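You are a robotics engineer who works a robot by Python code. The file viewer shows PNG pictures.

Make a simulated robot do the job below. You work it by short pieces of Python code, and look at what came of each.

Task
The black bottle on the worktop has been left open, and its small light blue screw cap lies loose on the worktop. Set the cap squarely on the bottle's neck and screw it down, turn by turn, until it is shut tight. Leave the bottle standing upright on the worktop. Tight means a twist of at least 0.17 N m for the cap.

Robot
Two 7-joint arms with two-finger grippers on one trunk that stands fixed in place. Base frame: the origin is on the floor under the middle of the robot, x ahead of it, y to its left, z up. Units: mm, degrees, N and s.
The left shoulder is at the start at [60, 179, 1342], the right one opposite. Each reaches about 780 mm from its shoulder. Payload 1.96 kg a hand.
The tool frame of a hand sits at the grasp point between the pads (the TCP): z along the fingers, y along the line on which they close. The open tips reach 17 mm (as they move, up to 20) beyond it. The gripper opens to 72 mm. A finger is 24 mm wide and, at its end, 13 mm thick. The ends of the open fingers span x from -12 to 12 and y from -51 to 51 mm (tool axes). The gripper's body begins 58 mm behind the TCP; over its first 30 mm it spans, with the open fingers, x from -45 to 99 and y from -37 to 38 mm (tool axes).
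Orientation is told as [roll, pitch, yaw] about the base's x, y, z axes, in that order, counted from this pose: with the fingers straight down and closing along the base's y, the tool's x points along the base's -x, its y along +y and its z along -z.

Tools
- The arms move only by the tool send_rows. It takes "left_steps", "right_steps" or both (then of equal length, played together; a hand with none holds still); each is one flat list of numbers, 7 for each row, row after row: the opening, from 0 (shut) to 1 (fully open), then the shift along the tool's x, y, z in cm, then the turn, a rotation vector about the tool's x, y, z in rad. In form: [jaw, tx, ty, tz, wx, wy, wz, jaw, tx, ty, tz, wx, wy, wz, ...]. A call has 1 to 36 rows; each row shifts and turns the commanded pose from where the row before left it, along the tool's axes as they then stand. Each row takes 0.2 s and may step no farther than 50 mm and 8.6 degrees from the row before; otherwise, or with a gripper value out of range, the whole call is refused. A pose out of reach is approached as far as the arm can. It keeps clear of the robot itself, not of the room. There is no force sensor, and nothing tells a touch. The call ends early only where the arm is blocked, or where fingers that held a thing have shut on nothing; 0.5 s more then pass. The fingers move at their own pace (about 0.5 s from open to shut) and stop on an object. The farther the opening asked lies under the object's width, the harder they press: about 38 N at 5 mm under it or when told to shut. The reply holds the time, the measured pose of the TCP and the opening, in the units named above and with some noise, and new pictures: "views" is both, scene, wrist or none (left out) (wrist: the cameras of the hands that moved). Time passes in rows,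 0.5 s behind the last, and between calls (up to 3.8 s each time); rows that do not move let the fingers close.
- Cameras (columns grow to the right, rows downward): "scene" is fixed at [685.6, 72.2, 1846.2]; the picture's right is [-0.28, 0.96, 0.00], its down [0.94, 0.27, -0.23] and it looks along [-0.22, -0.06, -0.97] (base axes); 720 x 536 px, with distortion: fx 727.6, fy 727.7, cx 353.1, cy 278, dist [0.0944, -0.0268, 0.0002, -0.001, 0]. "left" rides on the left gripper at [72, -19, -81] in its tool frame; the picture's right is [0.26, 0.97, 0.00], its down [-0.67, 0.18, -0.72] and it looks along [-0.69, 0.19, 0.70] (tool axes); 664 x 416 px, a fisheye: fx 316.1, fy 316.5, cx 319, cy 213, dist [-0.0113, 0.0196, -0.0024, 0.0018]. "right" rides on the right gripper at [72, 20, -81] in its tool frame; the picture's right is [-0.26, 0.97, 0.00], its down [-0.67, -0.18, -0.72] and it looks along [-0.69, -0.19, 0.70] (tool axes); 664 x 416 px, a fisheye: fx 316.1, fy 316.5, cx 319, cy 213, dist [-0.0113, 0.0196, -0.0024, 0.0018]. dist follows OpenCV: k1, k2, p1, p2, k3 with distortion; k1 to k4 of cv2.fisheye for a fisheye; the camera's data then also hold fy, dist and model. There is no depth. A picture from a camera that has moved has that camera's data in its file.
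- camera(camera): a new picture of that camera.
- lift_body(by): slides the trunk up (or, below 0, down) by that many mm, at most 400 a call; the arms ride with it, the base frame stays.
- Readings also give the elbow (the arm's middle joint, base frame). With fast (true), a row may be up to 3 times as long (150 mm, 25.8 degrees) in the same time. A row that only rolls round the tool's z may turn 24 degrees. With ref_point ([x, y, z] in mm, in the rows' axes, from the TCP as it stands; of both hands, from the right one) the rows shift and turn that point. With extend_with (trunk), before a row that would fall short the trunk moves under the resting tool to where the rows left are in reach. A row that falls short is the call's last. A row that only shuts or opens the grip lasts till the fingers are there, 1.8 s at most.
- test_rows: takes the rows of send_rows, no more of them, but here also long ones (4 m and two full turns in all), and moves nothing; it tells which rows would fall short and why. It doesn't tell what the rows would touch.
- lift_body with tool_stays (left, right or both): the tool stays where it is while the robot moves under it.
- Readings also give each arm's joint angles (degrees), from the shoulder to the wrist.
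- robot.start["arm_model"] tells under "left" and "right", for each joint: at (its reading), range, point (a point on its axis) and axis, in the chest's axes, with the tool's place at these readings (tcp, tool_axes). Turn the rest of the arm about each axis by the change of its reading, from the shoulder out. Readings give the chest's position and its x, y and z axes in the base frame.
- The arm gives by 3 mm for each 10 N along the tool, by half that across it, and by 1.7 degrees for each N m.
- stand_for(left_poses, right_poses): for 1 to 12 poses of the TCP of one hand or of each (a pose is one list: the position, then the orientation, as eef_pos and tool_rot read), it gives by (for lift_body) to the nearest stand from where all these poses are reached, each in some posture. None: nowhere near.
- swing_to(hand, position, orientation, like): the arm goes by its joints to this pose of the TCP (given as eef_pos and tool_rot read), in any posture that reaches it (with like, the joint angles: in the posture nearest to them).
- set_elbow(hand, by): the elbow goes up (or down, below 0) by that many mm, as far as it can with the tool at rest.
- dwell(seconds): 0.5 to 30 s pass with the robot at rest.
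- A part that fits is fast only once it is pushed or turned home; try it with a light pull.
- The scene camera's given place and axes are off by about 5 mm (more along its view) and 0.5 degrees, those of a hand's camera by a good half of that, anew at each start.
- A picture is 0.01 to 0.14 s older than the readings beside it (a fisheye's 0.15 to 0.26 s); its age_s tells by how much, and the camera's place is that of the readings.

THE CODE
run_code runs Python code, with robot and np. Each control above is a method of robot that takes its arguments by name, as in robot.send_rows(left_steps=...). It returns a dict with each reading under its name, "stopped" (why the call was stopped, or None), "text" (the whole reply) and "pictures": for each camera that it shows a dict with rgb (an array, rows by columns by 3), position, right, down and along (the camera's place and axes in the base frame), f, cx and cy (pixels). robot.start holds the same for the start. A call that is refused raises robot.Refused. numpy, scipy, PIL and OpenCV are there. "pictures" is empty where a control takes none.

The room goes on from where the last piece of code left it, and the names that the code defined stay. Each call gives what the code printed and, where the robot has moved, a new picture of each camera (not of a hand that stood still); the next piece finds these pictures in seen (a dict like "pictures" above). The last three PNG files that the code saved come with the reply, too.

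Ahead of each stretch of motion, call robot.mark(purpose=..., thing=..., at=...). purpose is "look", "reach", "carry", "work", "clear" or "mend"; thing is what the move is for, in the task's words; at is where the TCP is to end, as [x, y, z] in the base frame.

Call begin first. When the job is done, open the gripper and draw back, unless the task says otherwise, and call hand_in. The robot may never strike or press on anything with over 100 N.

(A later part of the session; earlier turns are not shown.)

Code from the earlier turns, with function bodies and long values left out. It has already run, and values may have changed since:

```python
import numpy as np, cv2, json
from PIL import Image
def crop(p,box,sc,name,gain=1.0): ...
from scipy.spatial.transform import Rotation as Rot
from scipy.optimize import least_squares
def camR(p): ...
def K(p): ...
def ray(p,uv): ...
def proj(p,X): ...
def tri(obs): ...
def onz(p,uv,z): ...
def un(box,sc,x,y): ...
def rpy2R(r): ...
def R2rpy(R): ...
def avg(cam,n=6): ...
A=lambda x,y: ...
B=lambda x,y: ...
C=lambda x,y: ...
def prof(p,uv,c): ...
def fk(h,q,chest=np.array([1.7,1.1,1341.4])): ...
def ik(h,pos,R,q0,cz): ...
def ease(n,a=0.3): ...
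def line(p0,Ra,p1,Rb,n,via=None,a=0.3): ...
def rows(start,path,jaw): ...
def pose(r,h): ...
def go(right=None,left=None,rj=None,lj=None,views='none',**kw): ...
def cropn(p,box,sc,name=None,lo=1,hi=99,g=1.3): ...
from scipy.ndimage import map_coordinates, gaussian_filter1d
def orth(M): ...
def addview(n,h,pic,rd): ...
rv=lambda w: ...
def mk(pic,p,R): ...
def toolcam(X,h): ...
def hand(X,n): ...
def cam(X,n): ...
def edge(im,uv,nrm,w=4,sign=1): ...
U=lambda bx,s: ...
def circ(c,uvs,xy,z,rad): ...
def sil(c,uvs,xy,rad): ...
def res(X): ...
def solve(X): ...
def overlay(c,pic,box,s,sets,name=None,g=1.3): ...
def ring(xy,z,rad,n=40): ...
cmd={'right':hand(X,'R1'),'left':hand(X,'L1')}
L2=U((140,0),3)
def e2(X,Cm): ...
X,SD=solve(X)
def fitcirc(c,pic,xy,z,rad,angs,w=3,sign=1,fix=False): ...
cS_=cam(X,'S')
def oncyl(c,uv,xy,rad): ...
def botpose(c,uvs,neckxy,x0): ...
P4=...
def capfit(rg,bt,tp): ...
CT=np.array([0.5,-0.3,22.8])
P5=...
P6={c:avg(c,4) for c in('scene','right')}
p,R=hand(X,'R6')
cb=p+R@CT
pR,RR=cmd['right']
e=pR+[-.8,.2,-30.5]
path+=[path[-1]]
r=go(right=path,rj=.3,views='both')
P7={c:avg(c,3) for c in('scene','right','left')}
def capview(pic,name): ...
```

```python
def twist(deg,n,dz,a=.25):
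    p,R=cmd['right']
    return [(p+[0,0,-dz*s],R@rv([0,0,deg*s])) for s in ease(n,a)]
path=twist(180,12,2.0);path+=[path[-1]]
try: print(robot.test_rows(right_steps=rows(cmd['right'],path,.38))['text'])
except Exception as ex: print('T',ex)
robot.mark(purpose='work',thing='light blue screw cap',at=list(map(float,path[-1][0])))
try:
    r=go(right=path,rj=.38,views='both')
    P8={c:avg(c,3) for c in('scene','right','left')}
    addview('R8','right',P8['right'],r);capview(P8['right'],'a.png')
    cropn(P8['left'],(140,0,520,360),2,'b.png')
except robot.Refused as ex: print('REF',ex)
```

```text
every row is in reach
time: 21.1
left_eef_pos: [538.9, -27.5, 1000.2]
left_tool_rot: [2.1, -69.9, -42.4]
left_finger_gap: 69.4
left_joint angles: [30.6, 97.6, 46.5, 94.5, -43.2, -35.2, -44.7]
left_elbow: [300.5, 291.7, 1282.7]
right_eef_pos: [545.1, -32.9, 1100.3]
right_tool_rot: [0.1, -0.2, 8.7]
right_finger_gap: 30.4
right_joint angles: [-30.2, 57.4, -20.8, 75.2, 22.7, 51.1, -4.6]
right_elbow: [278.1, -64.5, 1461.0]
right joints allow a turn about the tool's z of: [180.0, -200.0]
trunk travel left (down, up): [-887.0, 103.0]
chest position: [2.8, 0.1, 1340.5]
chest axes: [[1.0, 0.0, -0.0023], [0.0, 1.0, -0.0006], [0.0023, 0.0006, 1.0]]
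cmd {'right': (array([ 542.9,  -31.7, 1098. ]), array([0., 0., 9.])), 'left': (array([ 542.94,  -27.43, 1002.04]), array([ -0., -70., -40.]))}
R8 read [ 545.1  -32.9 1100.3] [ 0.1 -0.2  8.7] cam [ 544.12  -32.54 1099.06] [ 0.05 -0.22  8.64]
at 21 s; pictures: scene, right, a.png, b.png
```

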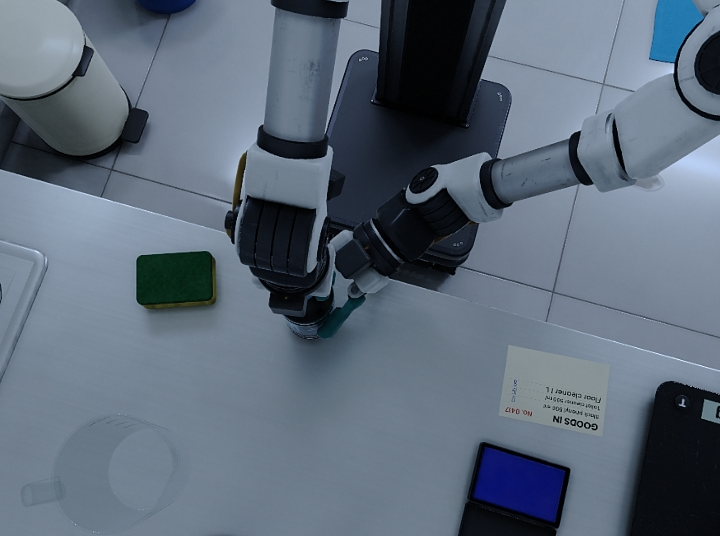

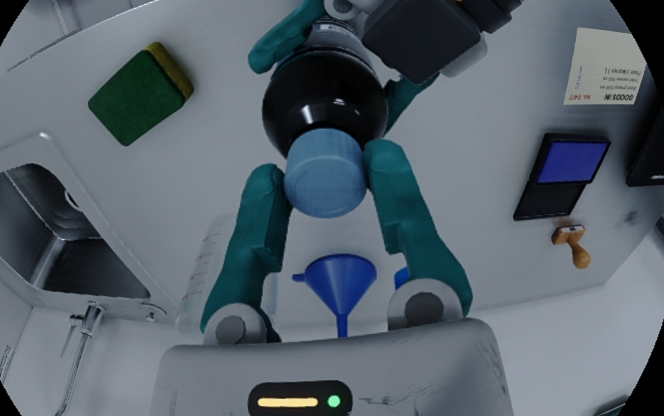

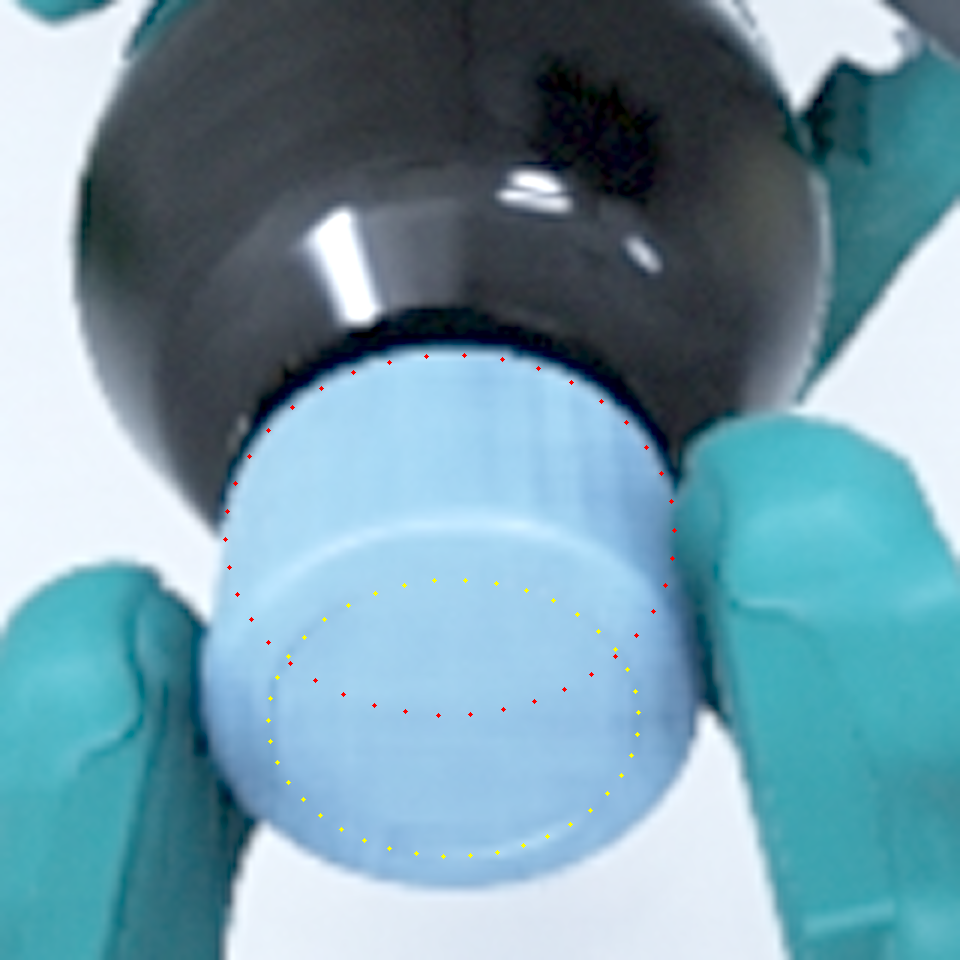

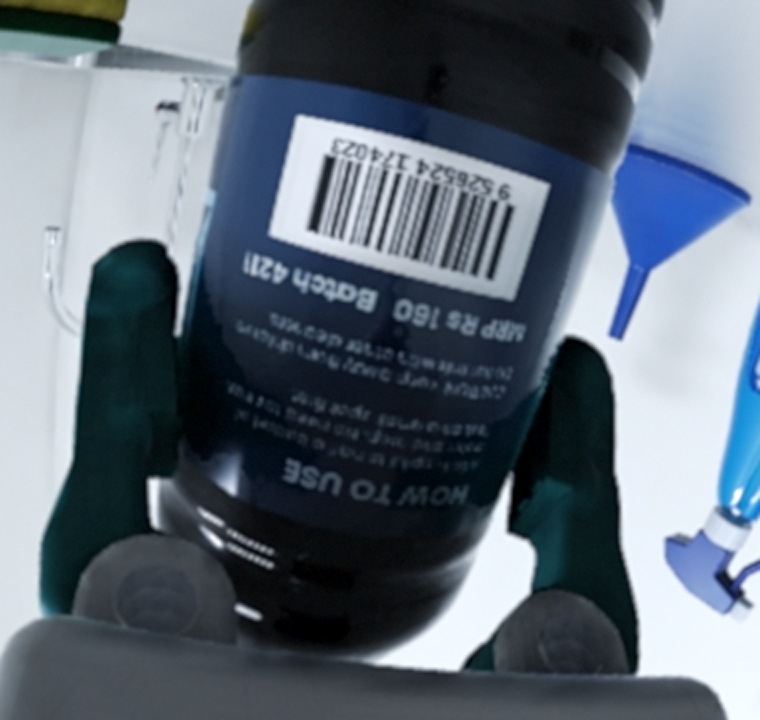

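```python
def twist(deg,n,d,a=.25):
    p,R=cmd['right']
    return [(p+np.array(d)*s,R@rv([0,0,deg*s])) for s in ease(n,a)]
def lag(r):
    p,R=pose(r,'right');print('right lag (tool axes, deg)',np.degrees(Rot.from_matrix(R.T@cmd['right'][1]).as_rotvec()),'pos',p-cmd['right'][0])
    p,R=pose(r,'left');print('left turn (base axes, deg)',np.degrees(Rot.from_matrix(R@rpy2R([.5,-70,-40.6]).T).as_rotvec()))
path=twist(165,12,[.4,.4,-1.3]);path+=[path[-1]]
r=go(right=path,rj=.38,views='both');lag(r)
P9={c:avg(c,3) for c in('scene','right','left')}
addview('R9','right',P9['right'],r);capview(P9['right'],'a.png')
cropn(P9['left'],(140,0,520,360),2,'b.png');
```

```text
time: 23.8
left_eef_pos: [539.2, -26.7, 1000.7]
left_tool_rot: [-0.3, -69.9, -39.8]
left_finger_gap: 68.7
left_joint angles: [30.9, 97.8, 46.7, 94.2, -43.6, -34.6, -43.9]
left_elbow: [301.5, 295.3, 1280.5]
right_eef_pos: [543.3, -31.1, 1097.5]
right_tool_rot: [0.1, -0.2, -156.3]
right_finger_gap: 30.4
right_joint angles: [-37.3, 60.6, -32.0, 75.0, 34.6, 54.1, 154.3]
right_elbow: [272.3, -37.9, 1450.5]
right joints allow a turn about the tool's z of: [20.0, -360.0]
trunk travel left (down, up): [-887.0, 103.0]
chest position: [3.6, 1.8, 1342.0]
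chest axes: [[1.0, 0.0, -0.0028], [0.0, 1.0, -0.0006], [0.0028, 0.0006, 1.0]]
cmd {'right': (array([ 543.3,  -31.3, 1096.7]), array([   0.,    0., -156.])), 'left': (array([ 542.94,  -27.43, 1002.04]), array([ -0., -70., -40.]))}
right lag (tool axes, deg) [ 0.1  0.2 -0.3] pos [-0.   0.2  0.8]
left turn (base axes, deg) [-0.14  0.25  0.05]
R9 read [ 543.3  -31.1 1097.5] [   0.1   -0.2 -156.3] cam [ 542.7   -32.24 1097.24] [   0.1    -0.22 -156.15]
at 24 s; pictures: scene, right, a.png, b.png
```

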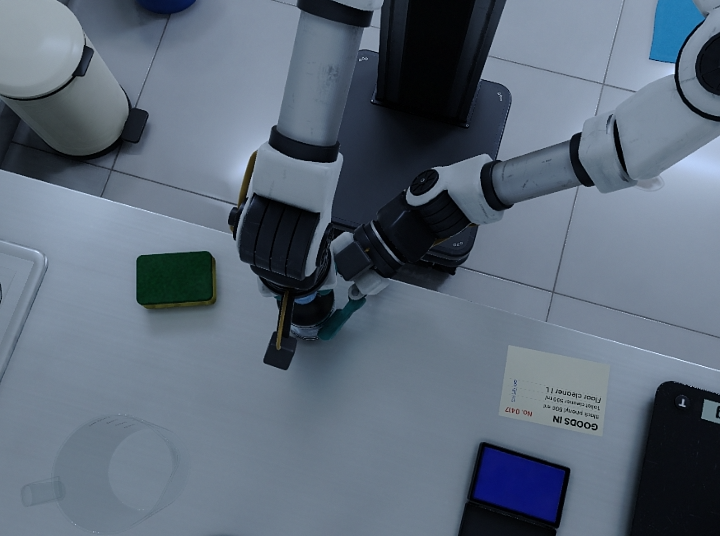

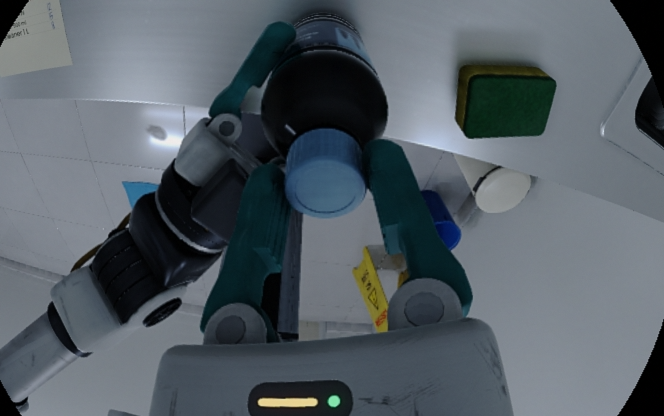

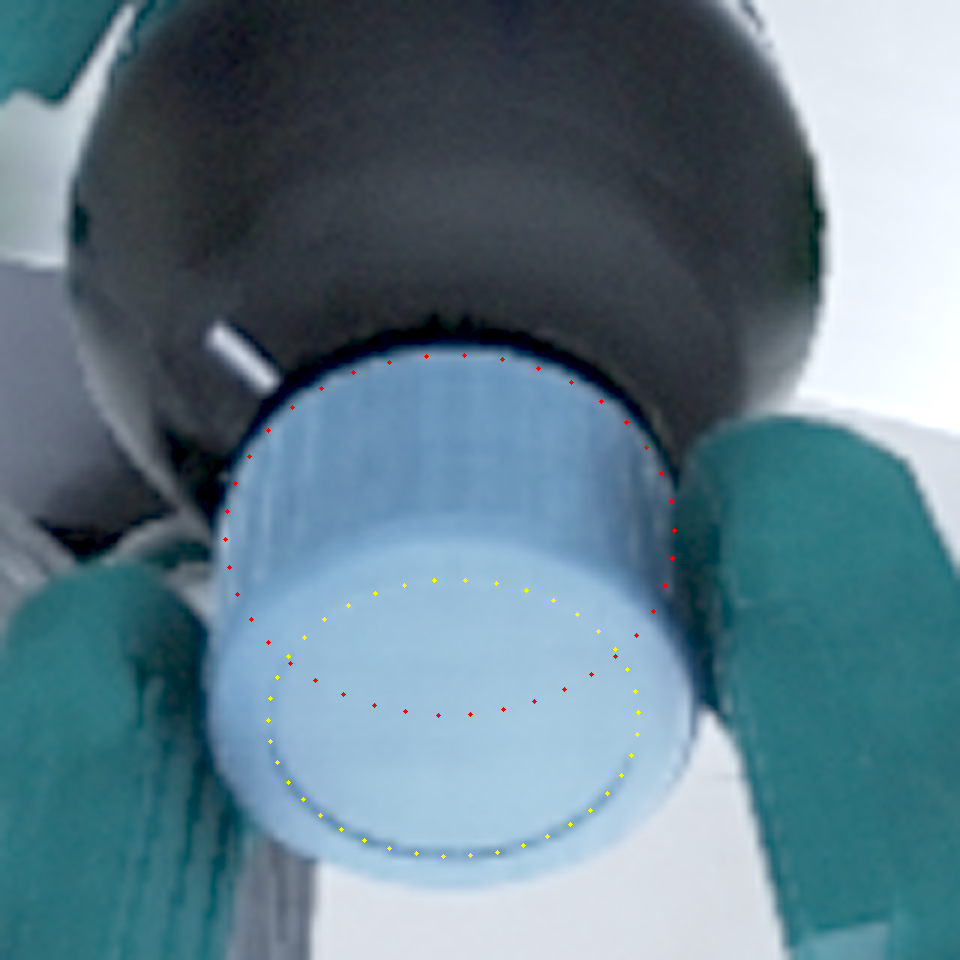

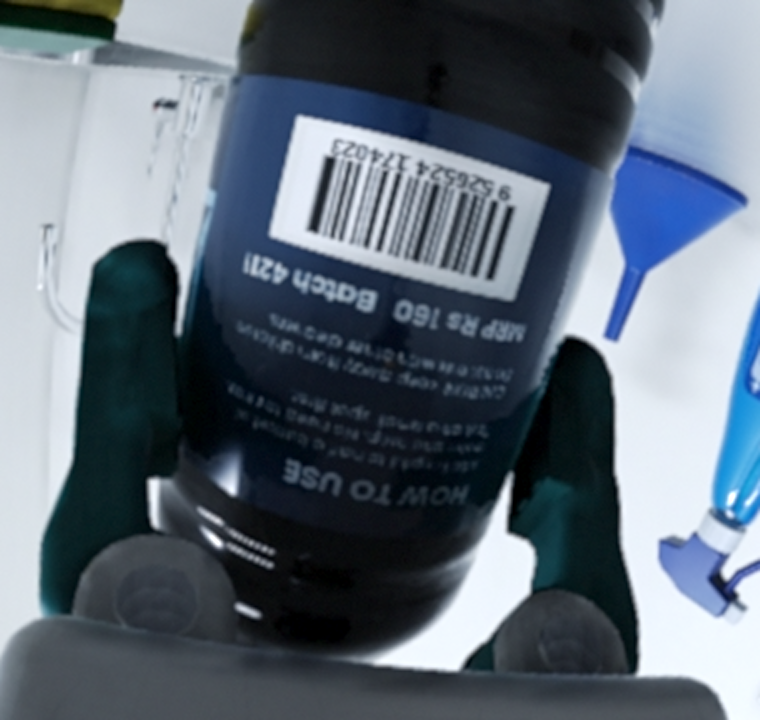

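```python
back=twist(-270,15,[1.0,-.3,.5],a=.25)
path=[cmd['right']]+back+[back[-1]]
r=go(right=path,rj=[.6]*16+[.38]);lag(r)
Pa=avg('right',3);capview(Pa,'a.png')
if r and r['right_finger_gap']<33:
    path=twist(100,8,[0,0,-1.2]);path+=[path[-1]]
    r=go(right=path,rj=.38,views='both');lag(r)
    P10={c:avg(c,3) for c in('scene','right','left')}
    addview('R10','right',P10['right'],r);capview(P10['right'],'b.png')
    cropn(P10['left'],(140,0,520,360),2,'c.png')
```

```text
time: 29.1
left_eef_pos: [539.0, -27.0, 1000.7]
left_tool_rot: [0.5, -70.0, -40.5]
left_finger_gap: 68.7
left_joint angles: [30.8, 97.8, 46.7, 94.3, -43.4, -34.8, -44.1]
left_elbow: [300.9, 290.9, 1276.8]
right_eef_pos: [545.9, -32.7, 1097.5]
right_tool_rot: [0.3, 0.3, 114.0]
right_finger_gap: 30.4
right_joint angles: [-2.9, 58.4, 22.0, 74.3, -24.4, 52.0, -83.7]
right_elbow: [304.8, -153.7, 1456.9]
right joints allow a turn about the tool's z of: [290.0, -90.0]
trunk travel left (down, up): [-887.0, 103.0]
chest position: [3.7, 1.5, 1342.0]
chest axes: [[1.0, 0.0, -0.0028], [0.0, 1.0, -0.0004], [0.0028, 0.0004, 1.0]]
cmd {'right': (array([ 544.3,  -31.6, 1097.2]), array([  0.,   0., 114.])), 'left': (array([ 542.94,  -27.43, 1002.04]), array([ -0., -70., -40.]))}
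right lag (tool axes, deg) [ 0.3 -0.3 -0. ] pos [ 1.6 -1.1  0.3]
left turn (base axes, deg) [0.  0.  0.1]
time: 31.1
left_eef_pos: [538.5, -26.5, 1000.1]
left_tool_rot: [0.7, -70.0, -41.0]
left_finger_gap: 68.5
left_joint angles: [31.1, 97.9, 46.7, 94.3, -44.5, -34.5, -43.7]
left_elbow: [297.8, 291.6, 1280.0]
right_eef_pos: [545.0, -31.5, 1096.2]
right_tool_rot: [-0.1, 0.1, 14.3]
right_finger_gap: 29.9
right_joint angles: [-15.6, 56.0, 2.0, 74.6, -2.4, 49.3, 3.9]
right_elbow: [292.1, -111.4, 1463.7]
right joints allow a turn about the tool's z of: [190.0, -190.0]
trunk travel left (down, up): [-887.0, 103.0]
chest position: [3.8, 1.6, 1342.0]
chest axes: [[1.0, 0.0, -0.0029], [0.0, 1.0, -0.0005], [0.0029, 0.0005, 1.0]]
cmd {'right': (array([ 544.3,  -31.6, 1096. ]), array([ 0.,  0., 14.])), 'left': (array([ 542.94,  -27.43, 1002.04]), array([ -0., -70., -40.]))}
right lag (tool axes, deg) [-0.1 -0.1  0.3] pos [0.7 0.1 0.2]
left turn (base axes, deg) [ 0.05 -0.04 -0.21]
R10 read [ 545.   -31.5 1096.2] [-0.1  0.1 14.3] cam [ 545.34  -32.61 1094.84] [-0.1   0.08 14.35]
at 31 s; pictures: scene, right, a.png, b.png, c.png
```

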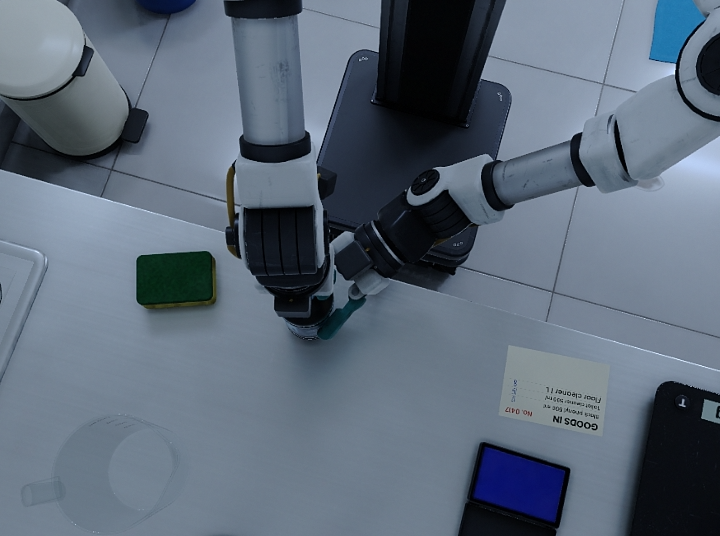

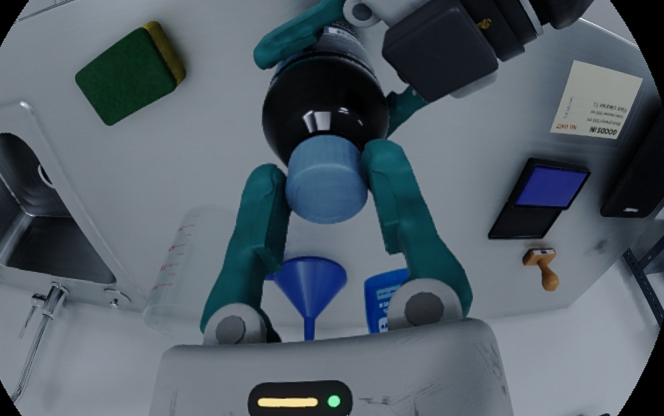

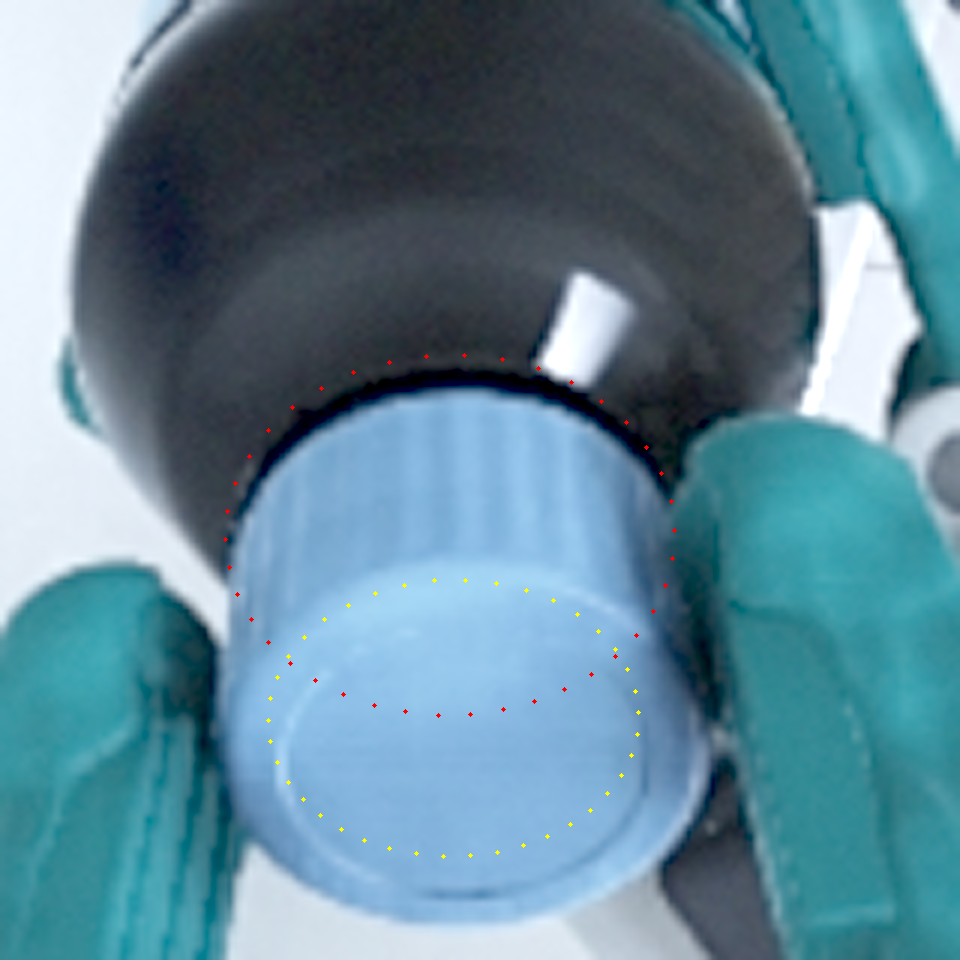

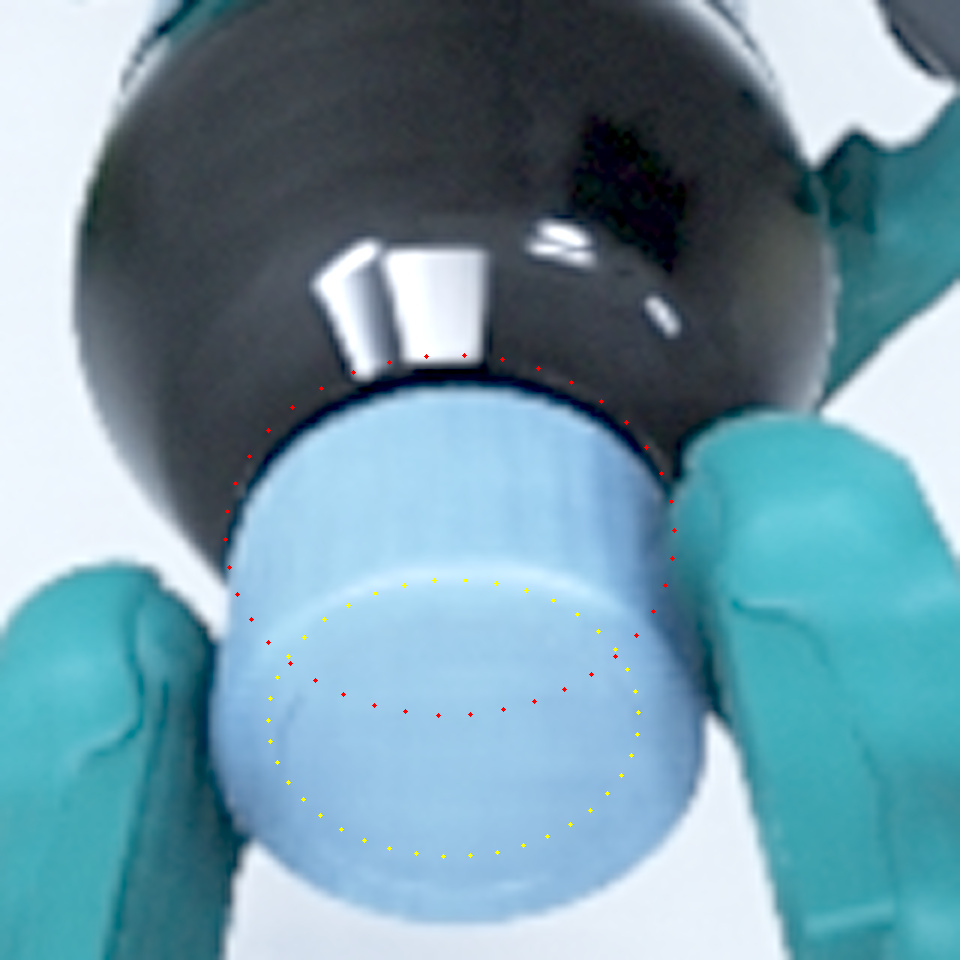

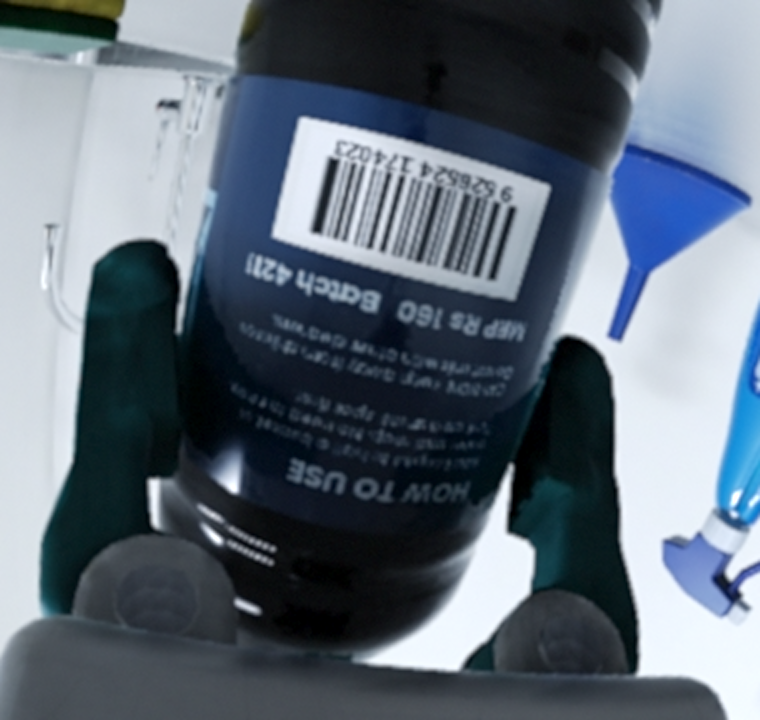

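```python
def capc(pic):
    c=toolcam(X,'right');im=pic['rgb'];g=im[...,2]-0*im[...,0];xy=np.array([-1.,0])
    for it in range(3):
        E=[]
        for a in np.radians(np.arange(-45,76,8)):
            d=np.array([np.cos(a),np.sin(a)]);u,u2=proj(c,[[*(xy+15.8*d),22.8],[*(xy+16.8*d),22.8]]);E.append(edge(g,u,(u2-u)/np.linalg.norm(u2-u),7,-1))
        xy=least_squares(lambda v:circ(c,E,v,22.8,15.9),xy,loss='soft_l1',f_scale=.2).x
    return xy
ang=np.arange(-50,80,.25)
def ribs(pic):
    xy=capc(pic);c=toolcam(X,'right');g=pic['rgb'].mean(2);o=[]
    for z in np.linspace(9,20,12):
        u=proj(c,np.c_[xy[0]+15.7*np.cos(np.radians(ang)),xy[1]+15.7*np.sin(np.radians(ang)),np.full(len(ang),z)])
        o.append(map_coordinates(g,[u[:,1],u[:,0]],order=3))
    v=np.mean(o,0);return xy,v-gaussian_filter1d(v,24)
def ribplot(L,name):
    im=np.full((150*len(L),len(ang)*2,3),255,np.uint8)
    for i,(n,pic) in enumerate(L):
        xy,v=ribs(pic);per=np.arange(5,20,.05);F=np.array([np.sum(v*np.hanning(len(v))*np.exp(-2j*np.pi*ang/q)) for q in per]);k=np.argmax(abs(F))
        print(n,xy,'period',round(per[k],2),'phase deg',round(np.angle(F[k])/2/np.pi*per[k],2))
        cv2.polylines(im,[np.c_[np.arange(len(v))*2,150*i+75-v/v.std()*20].astype(np.int32)],False,(0,0,0),1);cv2.putText(im,n,(5,150*i+20),0,.6,(255,0,0),1)
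    Image.fromarray(im).save(name)
P10['right']=avg('right',10)
ribplot([('4',P4['right']),('7',P7['right']),('8',P8['right']),('9',P9['right']),('a',Pa),('10',P10['right'])],'a.png')
def shift(a,b,box):
    x0,y0,x1,y1=box;f=lambda p:p['rgb'].mean(2)[y0:y1,x0:x1].astype(np.float32)
    return cv2.findTransformECC(f(a),f(b),np.eye(2,3,dtype=np.float32),cv2.MOTION_TRANSLATION,(3,100,1e-6))[1][:,2]
for n,Q in(('7',P7),('8',P8),('9',P9),('10',P10)):print(n,'label',shift(P4['left'],Q['left'],(265,45,425,165)),'spray',shift(P4['left'],Q['left'],(500,100,600,230)))
```

```text
4 [ 0.51 -0.18] period 12.5 phase deg -4.8
7 [ 0.52 -0.25] period 9.85 phase deg 0.62
8 [ 0.55 -0.24] period 12.1 phase deg -3.63
9 [ 0.55 -0.25] period 10.25 phase deg -0.32
a [-2.83 -0.56] period 12.4 phase deg -3.34
10 [-2.51 -0.56] period 13.25 phase deg -5.02
7 label [-0.22  0.14] spray [-0.31 -0.41]
8 label [ 0.17 -1.51] spray [ 0.84 -0.67]
9 label [ 0.23 -1.18] spray [-1.33  0.84]
10 label [ 1.71 -0.63] spray [0.68 0.63]
at 31 s; pictures: a.png
```

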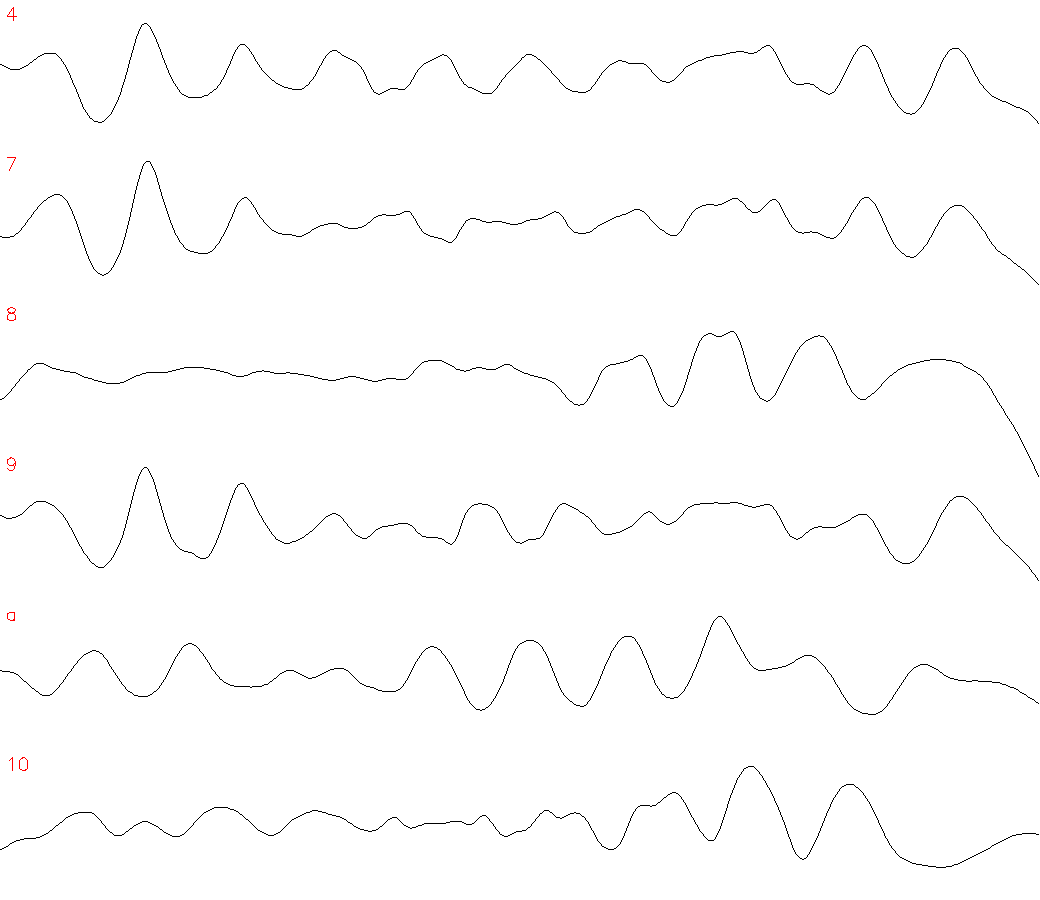

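```python
def twistc(deg,n,dz,c,a=.3):
    p,R=cmd['right'];c=np.array(c,float);o=p+R@c
    return [(o+[0,0,-dz*s]-R@rv([0,0,deg*s])@c,R@rv([0,0,deg*s])) for s in ease(n,a)]
path=twistc(30,6,.3,[-2.5,0,0]);path+=[path[-1]]
r=go(right=path,rj=.3,views='both');lag(r)
P11={c:avg(c,8 if c=='right' else 3) for c in('scene','right','left')}
addview('R11','right',P11['right'],r);capview(P11['right'],'b.png')
ribplot([('8',P8['right']),('10',P10['right']),('11',P11['right'])],'a.png')
for n,Q in(('10',P10),('11',P11)):print(n,'label',shift(P4['left'],Q['left'],(265,45,425,165)),'spray',shift(P4['left'],Q['left'],(500,100,600,230)))
```

```text
time: 32.6
left_eef_pos: [539.7, -25.8, 1001.5]
left_tool_rot: [-0.3, -70.0, -41.3]
left_finger_gap: 66.4
left_joint angles: [31.5, 98.0, 46.9, 93.9, -46.3, -33.1, -42.3]
left_elbow: [297.4, 296.0, 1281.6]
right_eef_pos: [545.6, -29.8, 1097.8]
right_tool_rot: [-0.6, 0.1, -14.3]
right_finger_gap: 30.4
right_joint angles: [-19.7, 56.3, -4.0, 74.1, 3.8, 50.0, 29.3]
right_elbow: [289.0, -100.3, 1461.0]
right joints allow a turn about the tool's z of: [160.0, -220.0]
trunk travel left (down, up): [-887.0, 103.0]
chest position: [2.3, 1.0, 1341.0]
chest axes: [[1.0, 0.0, -0.0023], [0.0, 1.0, -0.0005], [0.0023, 0.0005, 1.0]]
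cmd {'right': (array([ 544.32,  -30.31, 1095.7 ]), array([  0.,   0., -16.])), 'left': (array([ 542.94,  -27.43, 1002.04]), array([ -0., -70., -40.]))}
right lag (tool axes, deg) [-0.6  -0.09  1.7 ] pos [1.28 0.51 2.1 ]
left turn (base axes, deg) [-0.21  0.18 -1.45]
R11 read [ 545.6  -29.8 1097.8] [ -0.6   0.1 -14.3] cam [ 544.68  -31.42 1095.81] [ -0.64   0.09 -14.3 ]
8 [ 0.55 -0.24] period 12.1 phase deg -3.63
10 [-2.51 -0.56] period 13.25 phase deg -5.02
11 [-2.93 -0.57] period 12.25 phase deg -5.39
10 label [ 1.71 -0.63] spray [0.68 0.63]
11 label [ 1.19 -7.81] spray [5.31 2.64]
at 33 s; pictures: scene, right, b.png, a.png
```

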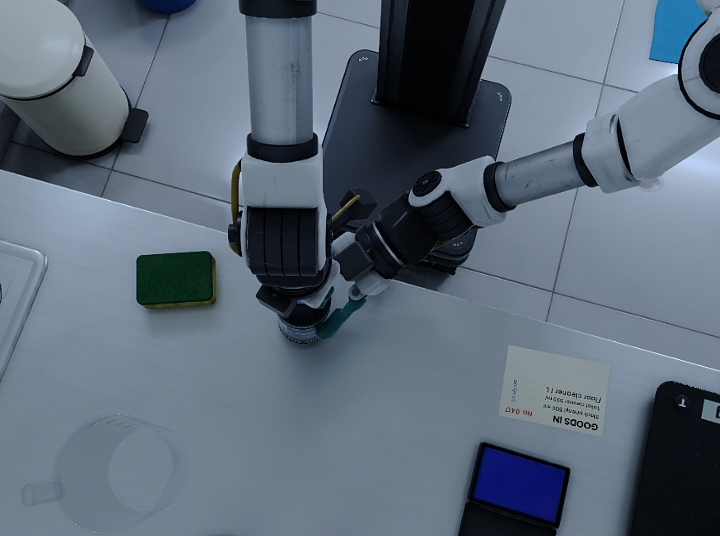

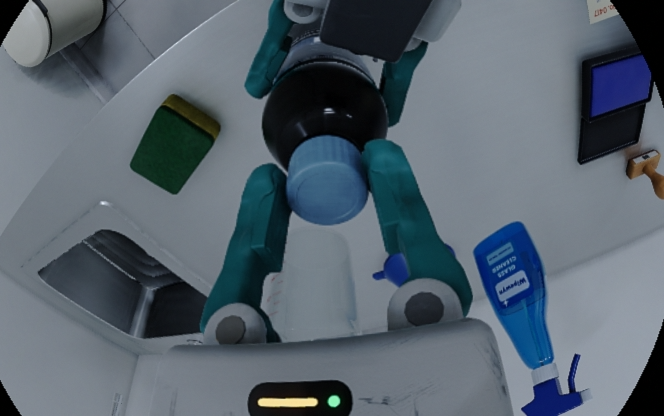

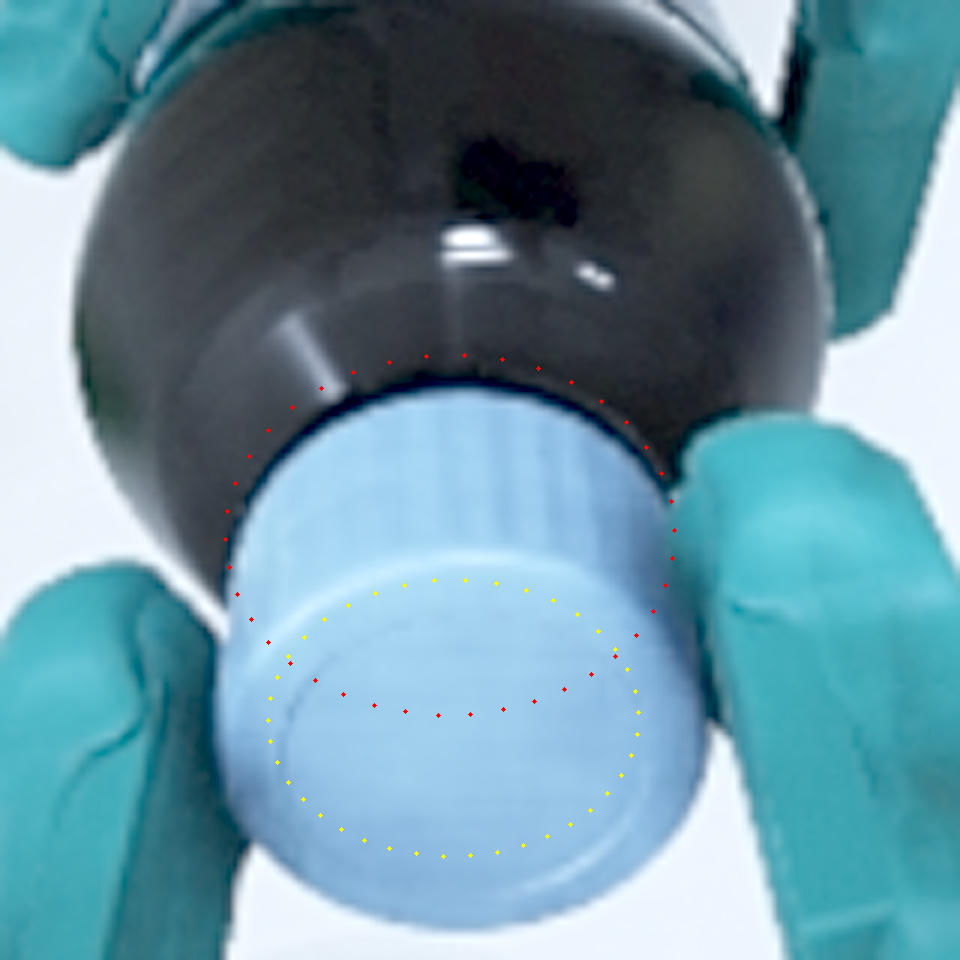

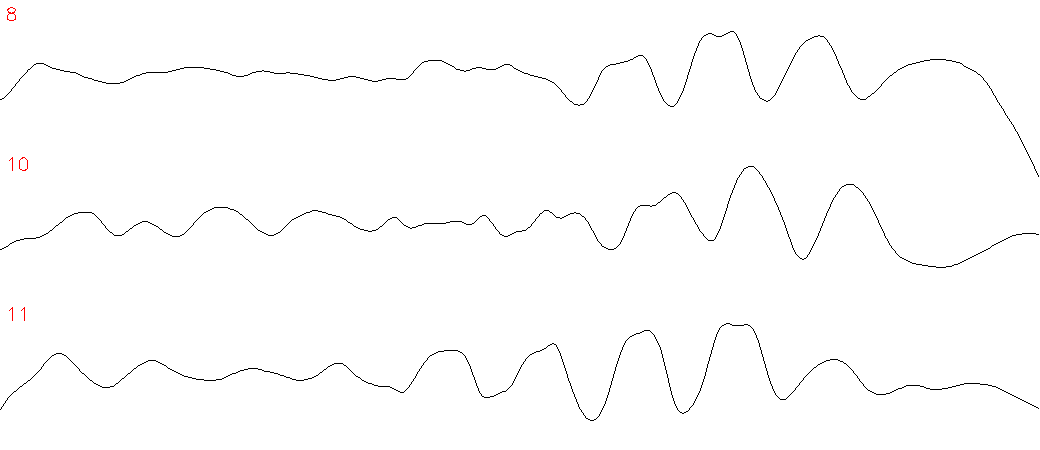

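```python
addview('L11','left',P11['left'],r)
cropn(P11['left'],(140,0,520,360),3,'a.png')
Image.fromarray(np.hstack([overlay(cS_,Q['scene'],(265,290,345,360),8,[(ring([544,-31],914,31),(255,255,0))]) for Q in(P10,P11)])).save('b.png')
overlay(cam(X,'R11'),P11['right'],(230,0,430,200),5,[(ring([544.5,-31],914,31),(255,0,0)),(ring([544.5,-31.5],1032,32.8),(255,255,0))],'c.png',g=2);
```

```text
L11 read [ 539.7  -25.8 1001.5] [ -0.3 -70.  -41.3] cam [ 538.21  -26.19 1002.18] [ -0.24 -70.03 -41.29]
at 33 s; pictures: a.png, b.png, c.png
```

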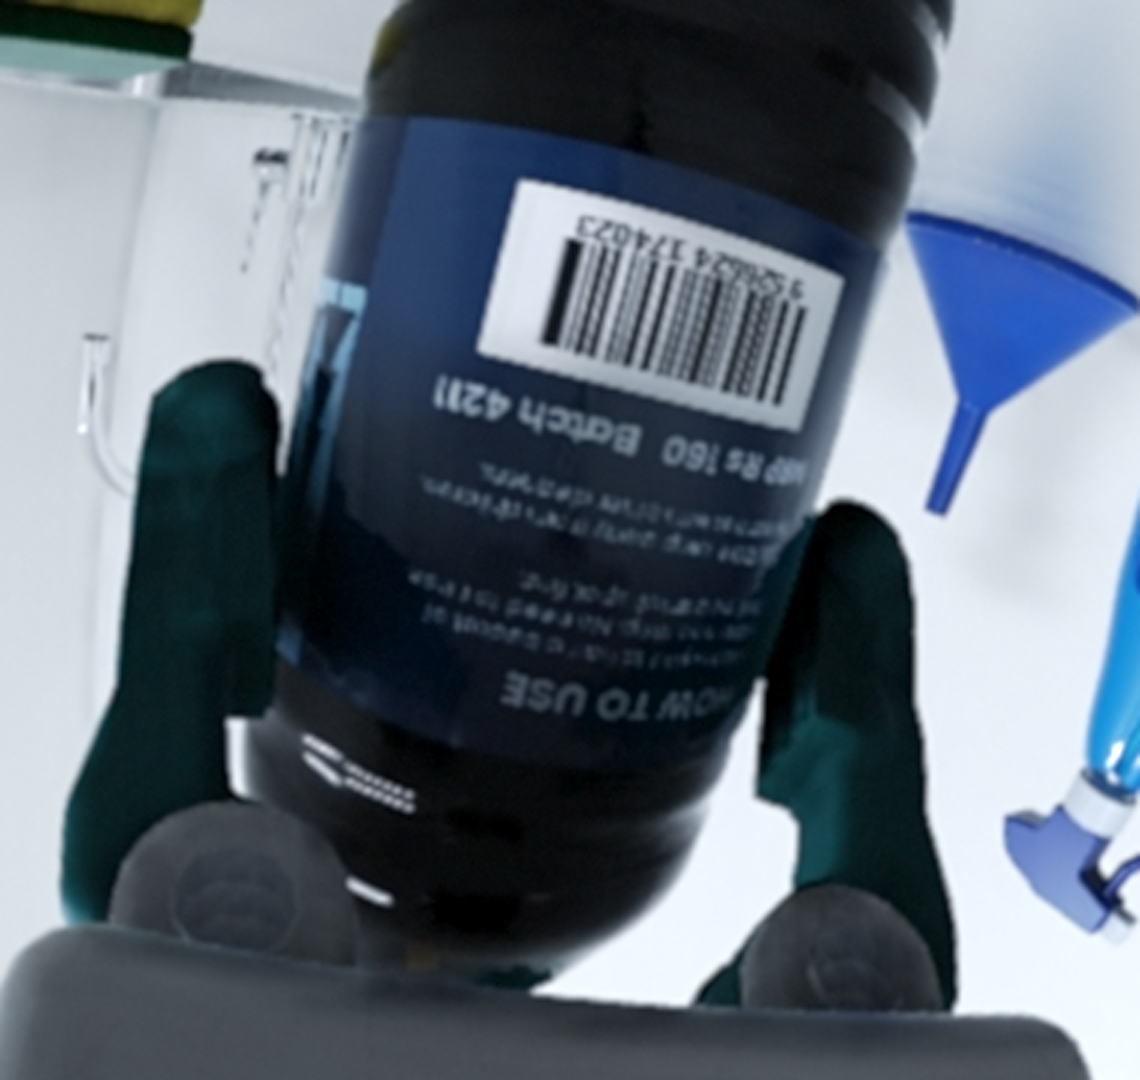

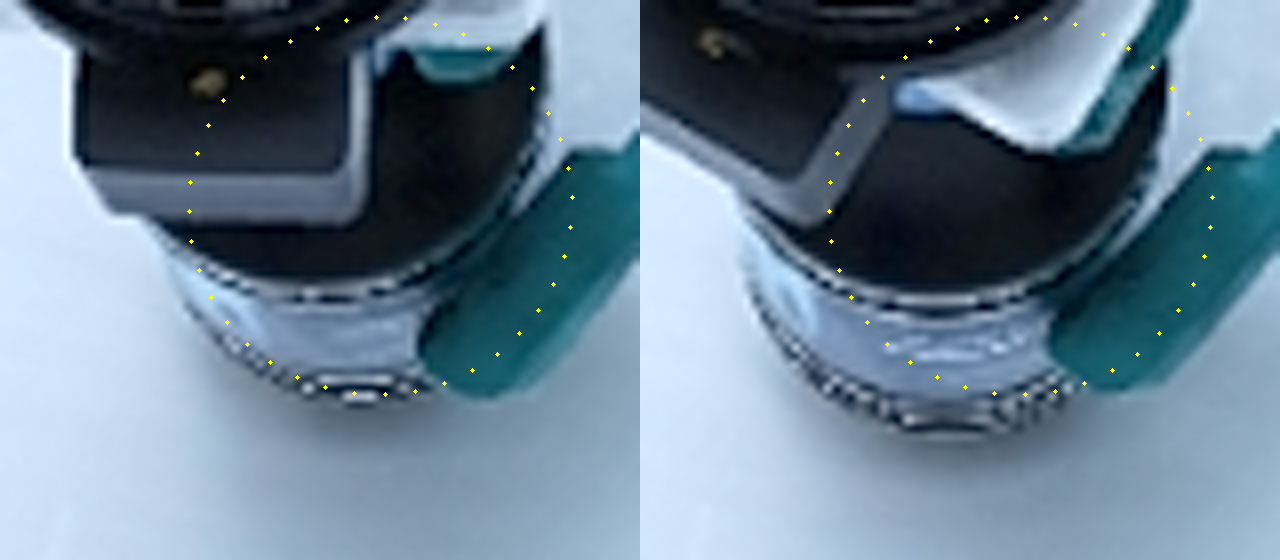

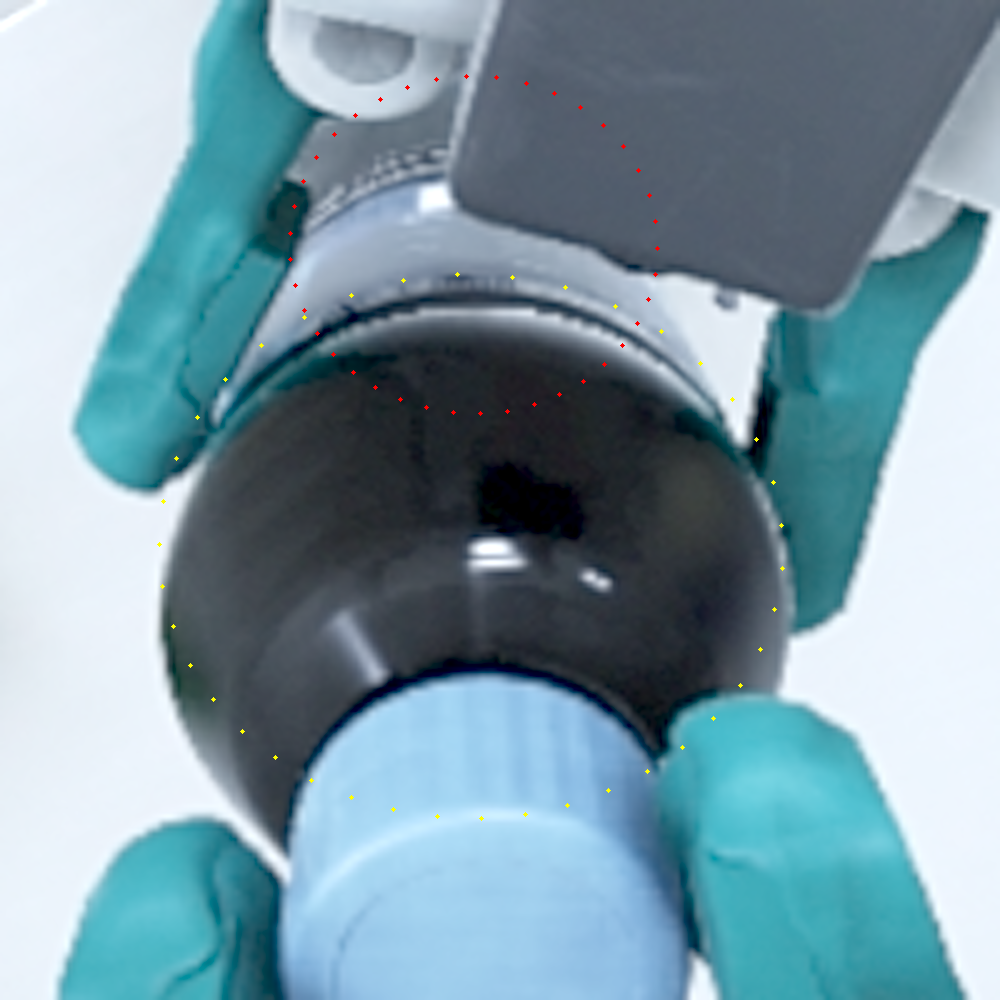

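```python
BU11=np.array([L2(519,179),L2(477,351),L2(842,270),L2(799,432)])
p,R=hand(X,'R11');print(botpose(cam(X,'L11'),BU11,(p+R@[-2.9,-.5,5])[:2],[555,-38,912,0,0,-38]))
pR,RR=cmd['right'];eR=np.array([470,-150,1190.])
robot.mark(purpose='clear',thing='light blue screw cap',at=list(map(float,eR)))
path=[(pR,RR)]+line(pR,RR,eR,rpy2R([0,0,0]),10,via=[pR+[0,0,55],pR+[-5,-10,85]]);path+=[path[-1]]
r=go(right=path,rj=[.7,.7,.7,.8,.9]+[1]*7,views='both');lag(r)
P12={c:avg(c,3) for c in('scene','right','left')}
addview('R12','right',P12['right'],r);addview('L12','left',P12['left'],r)
cropn(P12['left'],(140,0,520,360),3,'a.png')
cropn(P12['scene'],(255,245,365,355),8,'b.png')
u=proj(cam(X,'R12'),[548,-33,1010])[0].astype(int);bx=(u[0]-100,max(0,u[1]-100),min(664,u[0]+100),u[1]+120);print(bx)
cropn(P12['right'],bx,5,'c.png',g=1.8);
```

```text
(array([549.75, -36.72, 912.2 ]), array([-0.74,  1.62]), np.float64(-38.4641168076291), array([-0.35,  0.26, -0.52,  0.38,  1.35,  2.49, -0.37, -3.22, -0.51,  0.27]))
time: 36.2
left_eef_pos: [539.1, -27.4, 1001.0]
left_tool_rot: [0.4, -69.9, -40.7]
left_finger_gap: 66.4
left_joint angles: [30.9, 97.7, 46.7, 94.2, -43.6, -34.7, -44.0]
left_elbow: [300.3, 291.7, 1280.0]
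right_eef_pos: [471.5, -151.8, 1192.9]
right_tool_rot: [0.1, 0.0, 0.1]
right_finger_gap: 72.0
right_joint angles: [-5.9, 27.3, -2.6, 104.9, 1.8, 47.7, 2.3]
right_elbow: [216.1, -164.4, 1566.2]
right joints allow a turn about the tool's z of: [190.0, -200.0]
trunk travel left (down, up): [-887.0, 103.0]
chest position: [2.2, 0.5, 1340.9]
chest axes: [[1.0, -0.0001, -0.0022], [0.0001, 1.0, -0.0002], [0.0022, 0.0002, 1.0]]
cmd {'right': (array([ 470., -150., 1190.]), array([ 0.,  0., -0.])), 'left': (array([ 542.94,  -27.43, 1002.04]), array([ -0., -70., -40.]))}
right lag (tool axes, deg) [ 0.1 -0.   0.1] pos [ 1.5 -1.8  2.9]
left turn (base axes, deg) [ 0.04  0.1  -0.19]
R12 read [ 471.5 -151.8 1192.9] [0.1 0.  0.1] cam [ 471.35 -152.16 1190.96] [ 0.17 -0.01  0.08]
L12 read [ 539.1  -27.4 1001. ] [  0.4 -69.9 -40.7] cam [ 539.55  -29.11 1002.48] [  0.72 -70.03 -40.87]
(np.int64(361), np.int64(2), np.int64(561), np.int64(222))
at 36 s; pictures: scene, right, a.png, b.png, c.png
```

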